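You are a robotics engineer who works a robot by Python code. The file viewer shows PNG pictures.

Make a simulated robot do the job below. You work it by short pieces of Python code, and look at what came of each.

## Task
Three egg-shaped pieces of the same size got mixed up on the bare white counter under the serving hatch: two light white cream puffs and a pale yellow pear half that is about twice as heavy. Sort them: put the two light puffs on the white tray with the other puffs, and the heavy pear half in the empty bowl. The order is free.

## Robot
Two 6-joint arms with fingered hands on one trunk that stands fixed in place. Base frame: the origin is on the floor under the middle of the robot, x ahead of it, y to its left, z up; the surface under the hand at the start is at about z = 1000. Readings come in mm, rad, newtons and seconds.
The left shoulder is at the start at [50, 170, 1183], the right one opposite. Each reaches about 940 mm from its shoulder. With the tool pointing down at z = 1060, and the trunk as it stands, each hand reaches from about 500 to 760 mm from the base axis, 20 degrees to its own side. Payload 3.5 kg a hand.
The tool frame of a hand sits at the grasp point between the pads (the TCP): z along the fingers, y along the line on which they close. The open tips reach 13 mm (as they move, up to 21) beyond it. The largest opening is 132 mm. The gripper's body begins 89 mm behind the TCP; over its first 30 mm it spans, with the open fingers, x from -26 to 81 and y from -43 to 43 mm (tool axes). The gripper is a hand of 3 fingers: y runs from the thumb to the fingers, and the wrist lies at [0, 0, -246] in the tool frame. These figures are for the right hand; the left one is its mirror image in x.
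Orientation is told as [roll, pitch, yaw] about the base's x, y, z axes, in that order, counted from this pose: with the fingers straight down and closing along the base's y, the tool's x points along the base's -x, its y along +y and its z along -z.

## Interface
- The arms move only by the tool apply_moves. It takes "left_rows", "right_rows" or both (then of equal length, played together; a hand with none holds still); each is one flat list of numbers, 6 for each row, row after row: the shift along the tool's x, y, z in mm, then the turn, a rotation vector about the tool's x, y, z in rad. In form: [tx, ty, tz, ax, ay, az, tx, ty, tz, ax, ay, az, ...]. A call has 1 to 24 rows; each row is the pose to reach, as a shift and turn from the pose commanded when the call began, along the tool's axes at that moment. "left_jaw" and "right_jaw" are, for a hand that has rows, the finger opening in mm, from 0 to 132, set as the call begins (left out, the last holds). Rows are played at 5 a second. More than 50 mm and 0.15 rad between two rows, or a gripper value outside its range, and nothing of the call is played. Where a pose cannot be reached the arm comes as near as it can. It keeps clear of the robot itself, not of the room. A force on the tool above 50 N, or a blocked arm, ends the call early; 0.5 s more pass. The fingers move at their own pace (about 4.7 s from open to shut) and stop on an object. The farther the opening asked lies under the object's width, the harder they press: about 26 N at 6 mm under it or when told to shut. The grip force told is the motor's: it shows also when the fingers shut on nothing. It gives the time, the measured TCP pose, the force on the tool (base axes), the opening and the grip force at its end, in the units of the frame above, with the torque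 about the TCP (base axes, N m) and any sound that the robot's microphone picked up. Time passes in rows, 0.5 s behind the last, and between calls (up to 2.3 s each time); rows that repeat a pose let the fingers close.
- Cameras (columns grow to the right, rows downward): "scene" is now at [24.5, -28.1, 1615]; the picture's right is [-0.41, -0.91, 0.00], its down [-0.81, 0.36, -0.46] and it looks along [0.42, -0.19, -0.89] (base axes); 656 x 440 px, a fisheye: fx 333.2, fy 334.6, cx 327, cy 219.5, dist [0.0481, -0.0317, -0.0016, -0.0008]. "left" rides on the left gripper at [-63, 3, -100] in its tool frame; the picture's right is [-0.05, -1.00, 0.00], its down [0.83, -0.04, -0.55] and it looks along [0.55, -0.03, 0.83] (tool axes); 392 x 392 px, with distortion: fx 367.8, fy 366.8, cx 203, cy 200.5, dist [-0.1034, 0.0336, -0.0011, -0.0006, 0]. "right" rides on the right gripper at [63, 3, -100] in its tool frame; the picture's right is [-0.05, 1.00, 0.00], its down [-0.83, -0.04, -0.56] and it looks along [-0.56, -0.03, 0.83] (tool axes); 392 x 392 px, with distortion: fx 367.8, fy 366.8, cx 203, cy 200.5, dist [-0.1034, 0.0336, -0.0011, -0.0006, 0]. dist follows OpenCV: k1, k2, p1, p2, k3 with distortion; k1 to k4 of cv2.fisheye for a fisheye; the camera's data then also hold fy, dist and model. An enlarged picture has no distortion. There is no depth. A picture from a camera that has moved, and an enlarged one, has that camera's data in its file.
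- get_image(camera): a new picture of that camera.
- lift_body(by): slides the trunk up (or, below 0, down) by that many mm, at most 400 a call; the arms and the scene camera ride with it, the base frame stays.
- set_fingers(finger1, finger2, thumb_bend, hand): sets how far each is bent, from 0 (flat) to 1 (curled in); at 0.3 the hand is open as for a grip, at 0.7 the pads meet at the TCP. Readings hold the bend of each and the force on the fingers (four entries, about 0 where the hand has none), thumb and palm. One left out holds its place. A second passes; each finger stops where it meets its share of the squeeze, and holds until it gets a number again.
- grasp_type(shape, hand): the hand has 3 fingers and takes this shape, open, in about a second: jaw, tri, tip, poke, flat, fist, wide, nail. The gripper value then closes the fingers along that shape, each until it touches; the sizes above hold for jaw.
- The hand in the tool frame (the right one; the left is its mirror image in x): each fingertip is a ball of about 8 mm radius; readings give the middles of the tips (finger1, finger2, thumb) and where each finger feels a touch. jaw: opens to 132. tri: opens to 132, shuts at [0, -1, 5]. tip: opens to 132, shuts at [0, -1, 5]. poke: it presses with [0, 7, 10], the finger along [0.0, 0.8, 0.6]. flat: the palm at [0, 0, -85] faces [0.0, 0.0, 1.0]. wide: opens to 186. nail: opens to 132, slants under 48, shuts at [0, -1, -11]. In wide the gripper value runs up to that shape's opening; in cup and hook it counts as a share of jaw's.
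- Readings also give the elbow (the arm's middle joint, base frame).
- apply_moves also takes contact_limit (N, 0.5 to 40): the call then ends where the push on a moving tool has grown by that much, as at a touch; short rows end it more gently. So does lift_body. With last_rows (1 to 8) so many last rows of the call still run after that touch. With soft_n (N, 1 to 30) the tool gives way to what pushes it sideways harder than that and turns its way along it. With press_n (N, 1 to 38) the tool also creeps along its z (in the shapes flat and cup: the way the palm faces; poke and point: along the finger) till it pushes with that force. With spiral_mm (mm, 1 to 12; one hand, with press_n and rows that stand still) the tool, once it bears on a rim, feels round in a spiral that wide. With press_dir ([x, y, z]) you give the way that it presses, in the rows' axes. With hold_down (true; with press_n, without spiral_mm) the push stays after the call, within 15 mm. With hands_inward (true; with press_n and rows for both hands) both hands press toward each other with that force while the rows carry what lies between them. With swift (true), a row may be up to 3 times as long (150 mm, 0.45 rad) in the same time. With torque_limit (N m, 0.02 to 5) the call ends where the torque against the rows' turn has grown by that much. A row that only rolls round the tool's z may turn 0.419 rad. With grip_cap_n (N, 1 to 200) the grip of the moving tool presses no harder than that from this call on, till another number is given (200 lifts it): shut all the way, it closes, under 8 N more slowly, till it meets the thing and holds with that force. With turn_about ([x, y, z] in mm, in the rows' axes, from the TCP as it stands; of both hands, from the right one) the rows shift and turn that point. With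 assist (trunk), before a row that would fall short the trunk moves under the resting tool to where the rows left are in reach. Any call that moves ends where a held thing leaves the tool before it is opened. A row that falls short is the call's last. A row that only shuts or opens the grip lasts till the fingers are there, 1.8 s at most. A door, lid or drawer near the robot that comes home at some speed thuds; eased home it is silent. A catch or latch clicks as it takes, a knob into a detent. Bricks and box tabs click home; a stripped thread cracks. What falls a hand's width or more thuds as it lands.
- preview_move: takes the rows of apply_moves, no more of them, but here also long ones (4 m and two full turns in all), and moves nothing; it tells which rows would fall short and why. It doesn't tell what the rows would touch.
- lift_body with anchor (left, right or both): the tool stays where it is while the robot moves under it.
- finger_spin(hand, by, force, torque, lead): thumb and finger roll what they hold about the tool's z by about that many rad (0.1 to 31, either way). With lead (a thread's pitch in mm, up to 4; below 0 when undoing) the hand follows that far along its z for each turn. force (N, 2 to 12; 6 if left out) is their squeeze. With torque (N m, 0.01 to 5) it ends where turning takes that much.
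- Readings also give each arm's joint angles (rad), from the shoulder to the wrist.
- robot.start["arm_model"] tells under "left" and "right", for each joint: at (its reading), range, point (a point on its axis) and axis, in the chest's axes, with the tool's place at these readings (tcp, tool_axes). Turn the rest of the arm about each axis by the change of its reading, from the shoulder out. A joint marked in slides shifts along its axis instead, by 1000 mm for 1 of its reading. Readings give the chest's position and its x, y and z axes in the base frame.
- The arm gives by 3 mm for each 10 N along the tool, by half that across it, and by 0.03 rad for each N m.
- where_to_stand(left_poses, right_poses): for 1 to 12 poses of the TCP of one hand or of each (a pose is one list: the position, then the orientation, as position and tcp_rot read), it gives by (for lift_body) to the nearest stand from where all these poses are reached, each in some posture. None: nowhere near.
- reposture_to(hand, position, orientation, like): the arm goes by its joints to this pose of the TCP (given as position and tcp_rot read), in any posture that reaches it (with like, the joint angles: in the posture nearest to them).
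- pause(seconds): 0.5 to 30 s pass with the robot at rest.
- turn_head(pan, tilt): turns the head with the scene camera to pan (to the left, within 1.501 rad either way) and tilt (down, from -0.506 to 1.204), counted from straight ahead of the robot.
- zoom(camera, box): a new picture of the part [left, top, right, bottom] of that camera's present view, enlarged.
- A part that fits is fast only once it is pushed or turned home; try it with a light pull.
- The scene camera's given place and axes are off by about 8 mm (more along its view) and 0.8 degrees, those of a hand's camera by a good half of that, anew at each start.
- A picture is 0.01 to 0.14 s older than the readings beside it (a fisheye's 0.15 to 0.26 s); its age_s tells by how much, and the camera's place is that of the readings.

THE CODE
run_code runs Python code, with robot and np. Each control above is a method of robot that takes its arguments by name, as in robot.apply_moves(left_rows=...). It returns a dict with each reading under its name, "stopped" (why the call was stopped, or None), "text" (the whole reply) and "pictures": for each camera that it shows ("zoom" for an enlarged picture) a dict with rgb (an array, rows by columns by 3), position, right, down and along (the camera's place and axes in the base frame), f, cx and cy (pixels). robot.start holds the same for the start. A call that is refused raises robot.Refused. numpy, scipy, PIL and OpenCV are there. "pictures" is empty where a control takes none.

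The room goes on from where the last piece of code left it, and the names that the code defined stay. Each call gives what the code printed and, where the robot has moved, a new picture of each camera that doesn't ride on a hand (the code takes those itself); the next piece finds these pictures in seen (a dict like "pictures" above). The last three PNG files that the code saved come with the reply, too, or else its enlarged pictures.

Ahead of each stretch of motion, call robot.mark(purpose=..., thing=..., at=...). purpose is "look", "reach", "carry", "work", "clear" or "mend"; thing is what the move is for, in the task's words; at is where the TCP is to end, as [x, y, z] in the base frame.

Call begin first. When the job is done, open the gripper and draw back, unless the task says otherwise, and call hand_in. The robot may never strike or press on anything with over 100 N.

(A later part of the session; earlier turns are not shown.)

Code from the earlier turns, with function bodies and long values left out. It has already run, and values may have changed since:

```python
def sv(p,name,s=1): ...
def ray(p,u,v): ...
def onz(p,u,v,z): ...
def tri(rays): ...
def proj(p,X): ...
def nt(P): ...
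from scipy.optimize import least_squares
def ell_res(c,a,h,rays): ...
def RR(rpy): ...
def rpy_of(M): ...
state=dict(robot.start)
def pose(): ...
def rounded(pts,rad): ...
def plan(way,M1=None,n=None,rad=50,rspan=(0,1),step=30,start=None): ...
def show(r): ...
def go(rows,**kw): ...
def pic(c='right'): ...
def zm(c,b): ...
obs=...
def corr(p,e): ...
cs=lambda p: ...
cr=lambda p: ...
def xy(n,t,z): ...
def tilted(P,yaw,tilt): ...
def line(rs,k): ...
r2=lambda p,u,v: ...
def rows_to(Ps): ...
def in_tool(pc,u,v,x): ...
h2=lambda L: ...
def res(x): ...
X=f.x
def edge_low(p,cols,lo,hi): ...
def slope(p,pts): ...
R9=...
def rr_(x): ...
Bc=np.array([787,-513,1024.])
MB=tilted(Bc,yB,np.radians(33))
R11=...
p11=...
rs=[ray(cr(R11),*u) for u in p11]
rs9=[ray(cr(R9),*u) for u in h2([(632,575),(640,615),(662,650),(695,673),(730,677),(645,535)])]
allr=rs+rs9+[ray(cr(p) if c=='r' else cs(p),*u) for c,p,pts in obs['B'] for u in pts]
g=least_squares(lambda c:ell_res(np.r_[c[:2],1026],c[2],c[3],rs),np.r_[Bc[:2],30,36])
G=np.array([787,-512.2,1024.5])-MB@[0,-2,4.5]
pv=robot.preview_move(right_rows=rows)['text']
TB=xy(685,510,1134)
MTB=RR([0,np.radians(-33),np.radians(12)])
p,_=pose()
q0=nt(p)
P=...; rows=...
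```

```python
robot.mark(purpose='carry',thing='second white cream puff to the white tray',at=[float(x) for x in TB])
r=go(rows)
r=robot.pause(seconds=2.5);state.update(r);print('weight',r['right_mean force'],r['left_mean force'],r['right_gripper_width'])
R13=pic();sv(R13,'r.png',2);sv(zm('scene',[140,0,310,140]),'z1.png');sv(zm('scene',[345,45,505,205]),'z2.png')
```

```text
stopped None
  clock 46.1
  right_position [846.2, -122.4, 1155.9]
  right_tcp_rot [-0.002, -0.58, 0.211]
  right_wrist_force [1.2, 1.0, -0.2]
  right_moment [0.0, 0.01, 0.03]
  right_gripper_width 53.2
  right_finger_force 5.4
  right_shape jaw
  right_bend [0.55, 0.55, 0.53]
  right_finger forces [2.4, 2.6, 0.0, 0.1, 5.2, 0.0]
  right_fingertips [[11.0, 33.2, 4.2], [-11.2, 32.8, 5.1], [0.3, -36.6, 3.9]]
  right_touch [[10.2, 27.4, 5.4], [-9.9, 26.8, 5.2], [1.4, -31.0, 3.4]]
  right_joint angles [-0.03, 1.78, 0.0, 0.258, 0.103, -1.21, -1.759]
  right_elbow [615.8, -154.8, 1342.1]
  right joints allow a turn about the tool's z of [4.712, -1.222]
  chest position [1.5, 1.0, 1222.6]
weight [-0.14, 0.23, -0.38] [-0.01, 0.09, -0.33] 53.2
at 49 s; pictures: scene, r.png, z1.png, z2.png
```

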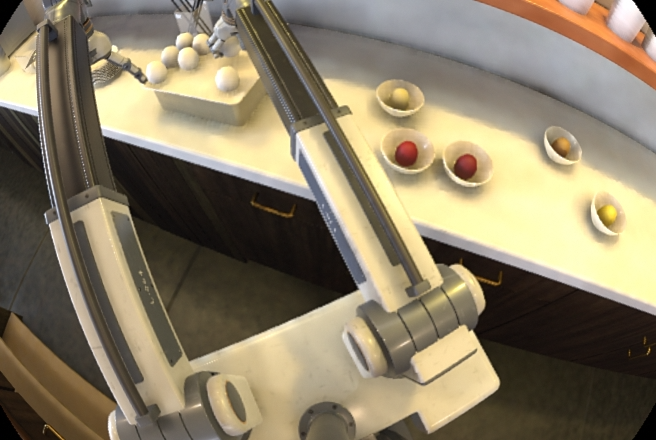

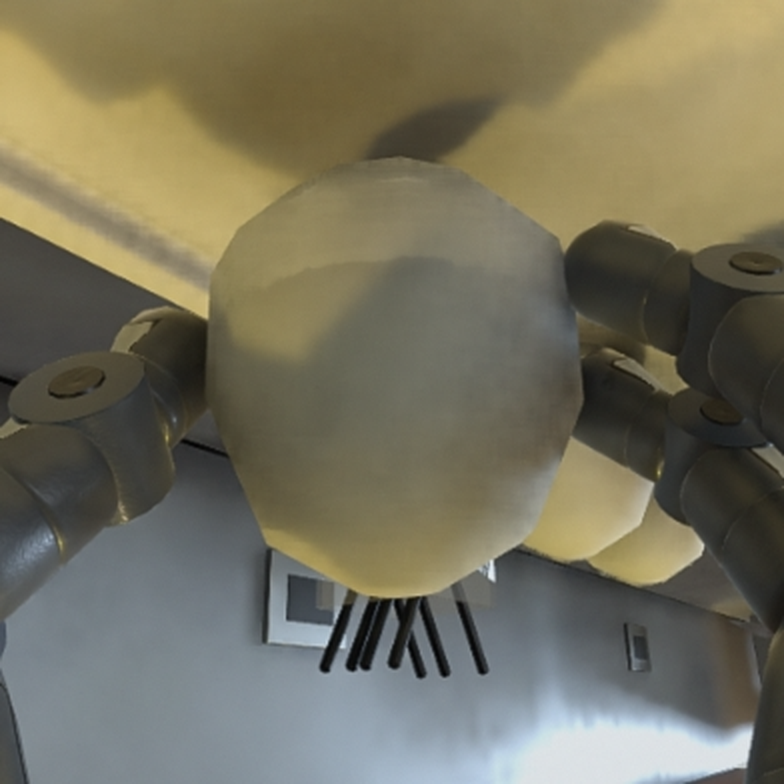

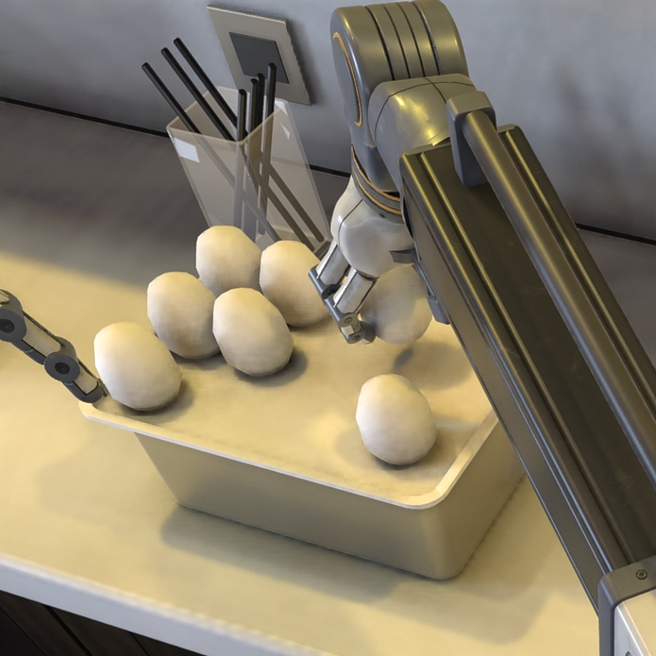

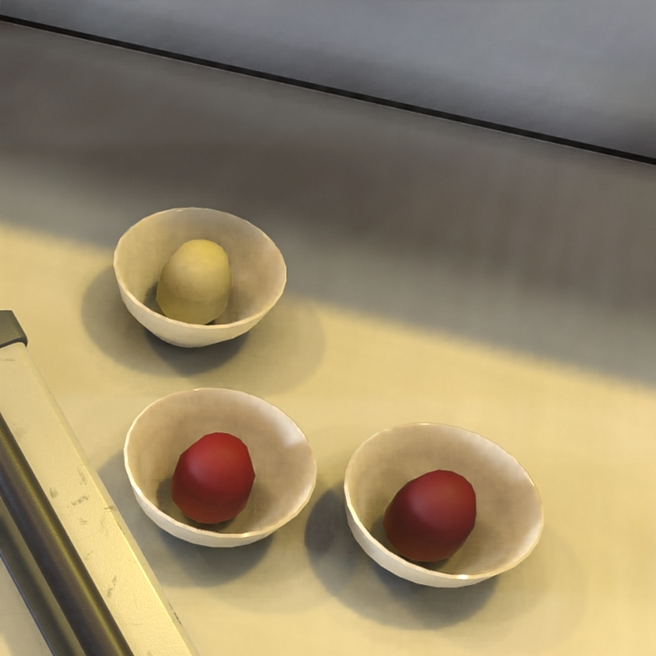

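```python
p,M=pose()
zs=[1152,1147,1142,1139]+list(np.arange(1137,1120,-2))
r=go(rows_to([([p[0],p[1],z],M) for z in zs]),contact_limit=2)
sv(pic(),'r.png',2);sv(zm('scene',[170,10,290,120]),'z1.png')
```

```text
stopped stopped in row 11 (right hand): the force on the tool changed by as much as was asked; the commanded pose now lies on the row's line, as far along as the tool got
  clock 51.4
  right_position [846.2, -123.9, 1129.4]
  right_tcp_rot [0.0, -0.58, 0.211]
  right_wrist_force [-1.0, 0.0, 0.2]
  right_moment [-0.03, 0.01, 0.01]
  right_gripper_width 53.2
  right_finger_force 6.1
  right_shape jaw
  right_bend [0.55, 0.55, 0.53]
  right_finger forces [2.7, 2.8, 0.0, 0.1, 5.7, 0.1]
  right_fingertips [[11.0, 33.2, 4.2], [-11.2, 32.8, 5.1], [0.5, -38.3, 4.1]]
  right_touch [[9.9, 26.9, 5.9], [-9.8, 26.9, 4.3], [0.7, -31.7, 3.7]]
  right_joint angles [-0.028, 1.744, 0.0, 0.251, 0.105, -1.173, -1.765]
  right_elbow [613.2, -155.7, 1321.0]
  right joints allow a turn about the tool's z of [4.712, -1.222]
  chest position [1.4, 1.0, 1222.6]
at 51 s; pictures: scene, r.png, z1.png
```

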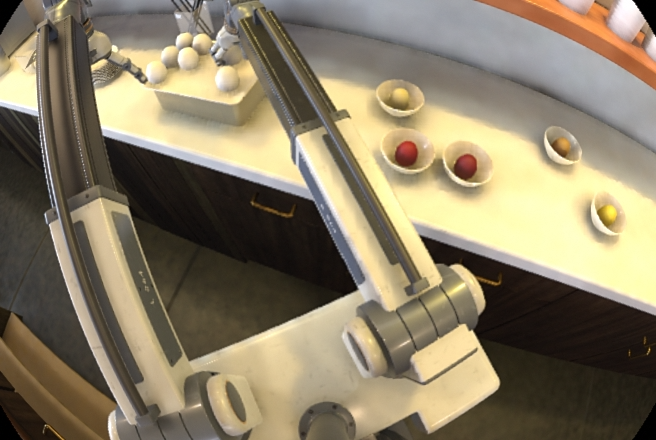

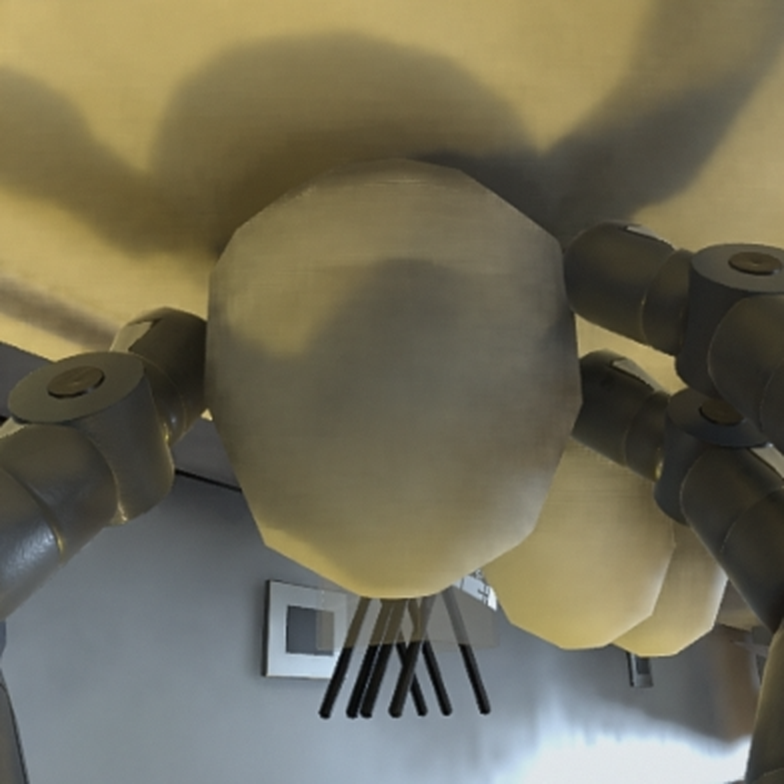

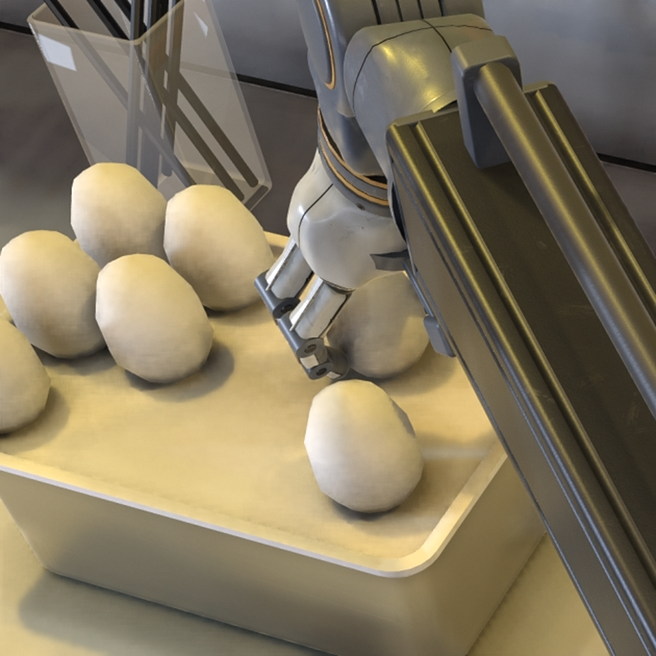

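```python
p,M=pose();E=p+M@[0,0,-150]
robot.mark(purpose='clear',thing='second white cream puff on the tray',at=[float(x) for x in E])
r=go([0,0,0,0,0,0],right_jaw=84)
if max(r['right_finger forces'])<0.6:
    rows,P=plan([E],M,n=8)
    r=go(rows)
sv(pic(),'r.png',2);sv(zm('scene',[140,0,310,140]),'z1.png');sv(zm('scene',[345,35,505,195]),'z2.png')
```

```text
stopped None
  clock 52.7
  left_mean force [-0.1, -0.03, 0.03]
  right_position [845.4, -123.7, 1128.9]
  right_tcp_rot [-0.002, -0.58, 0.211]
  right_wrist_force [0.0, -0.8, 0.1]
  right_mean force [-0.07, 0.19, 0.52]
  right_moment [0.01, 0.0, 0.0]
  right_gripper_width 81.0
  right_finger_force 0.0
  right_shape jaw
  right_bend [0.45, 0.45, 0.46]
  right_finger forces [0.1, 0.0, 0.1, 0.1, 0.0, 0.0]
  right_fingertips [[11.8, 50.0, 4.9], [-12.2, 49.4, 5.6], [0.0, -51.0, 3.4]]
  right_joint angles [-0.028, 1.742, 0.0, 0.251, 0.105, -1.171, -1.766]
  right_elbow [611.7, -152.8, 1318.4]
  right joints allow a turn about the tool's z of [4.712, -1.222]
  chest position [1.5, 1.0, 1222.6]
stopped None
  clock 54.7
  right_position [767.7, -141.3, 1257.6]
  right_tcp_rot [0.0, -0.58, 0.211]
  right_wrist_force [-0.7, -0.7, -0.9]
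  right_moment [0.01, 0.0, 0.01]
  right_gripper_width 80.9
  right_finger_force 0.1
  right_shape jaw
  right_bend [0.45, 0.45, 0.46]
  right_finger forces [0.0, 0.0, 0.0, 0.0, 0.0, 0.1]
  right_fingertips [[11.8, 50.0, 4.9], [-12.2, 49.4, 5.6], [0.0, -51.0, 3.4]]
  right_joint angles [-0.003, 1.963, 0.0, 0.211, 0.112, -1.395, -1.765]
  right_elbow [540.3, -168.6, 1425.2]
  right joints allow a turn about the tool's z of [4.712, -1.222]
  chest position [1.4, 1.0, 1222.6]
at 55 s; pictures: scene, r.png, z1.png, z2.png
```

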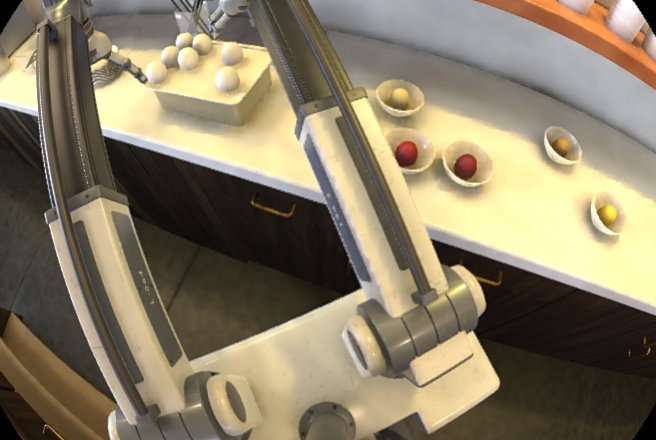

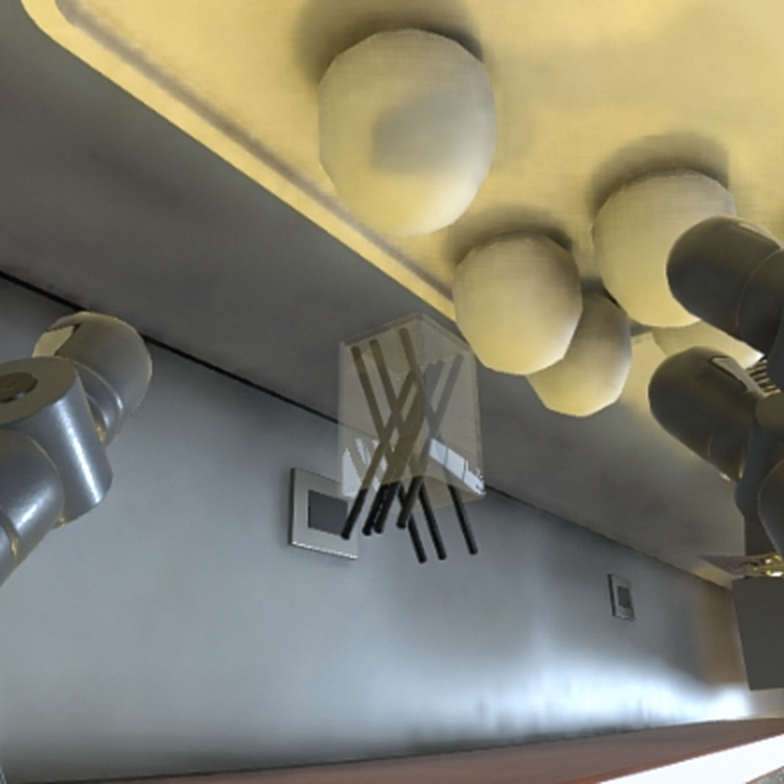

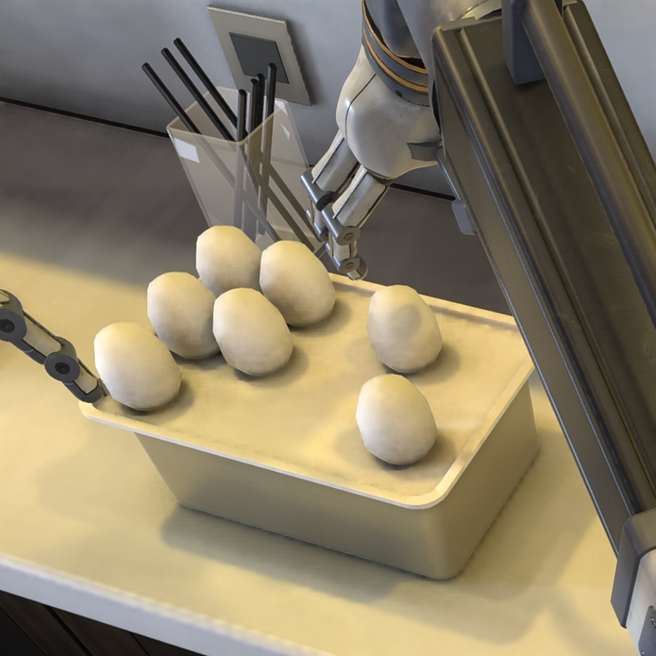

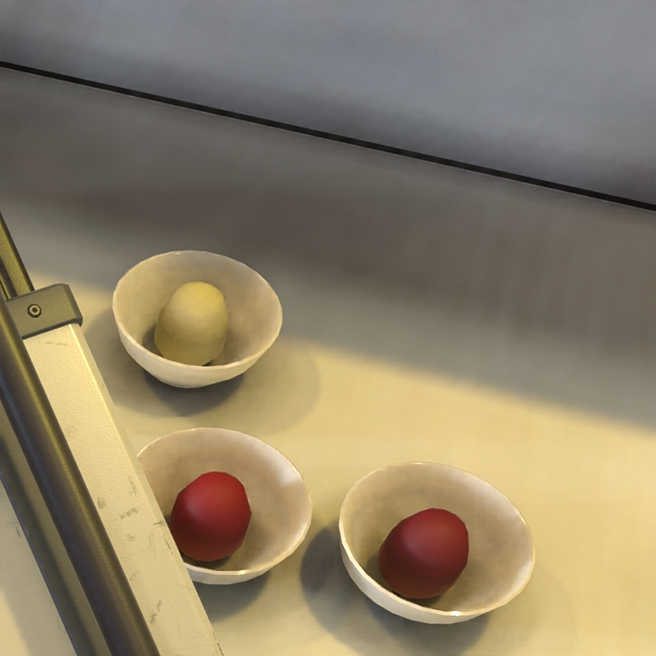

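Request:
hand_in()

```text
Handed in.
```

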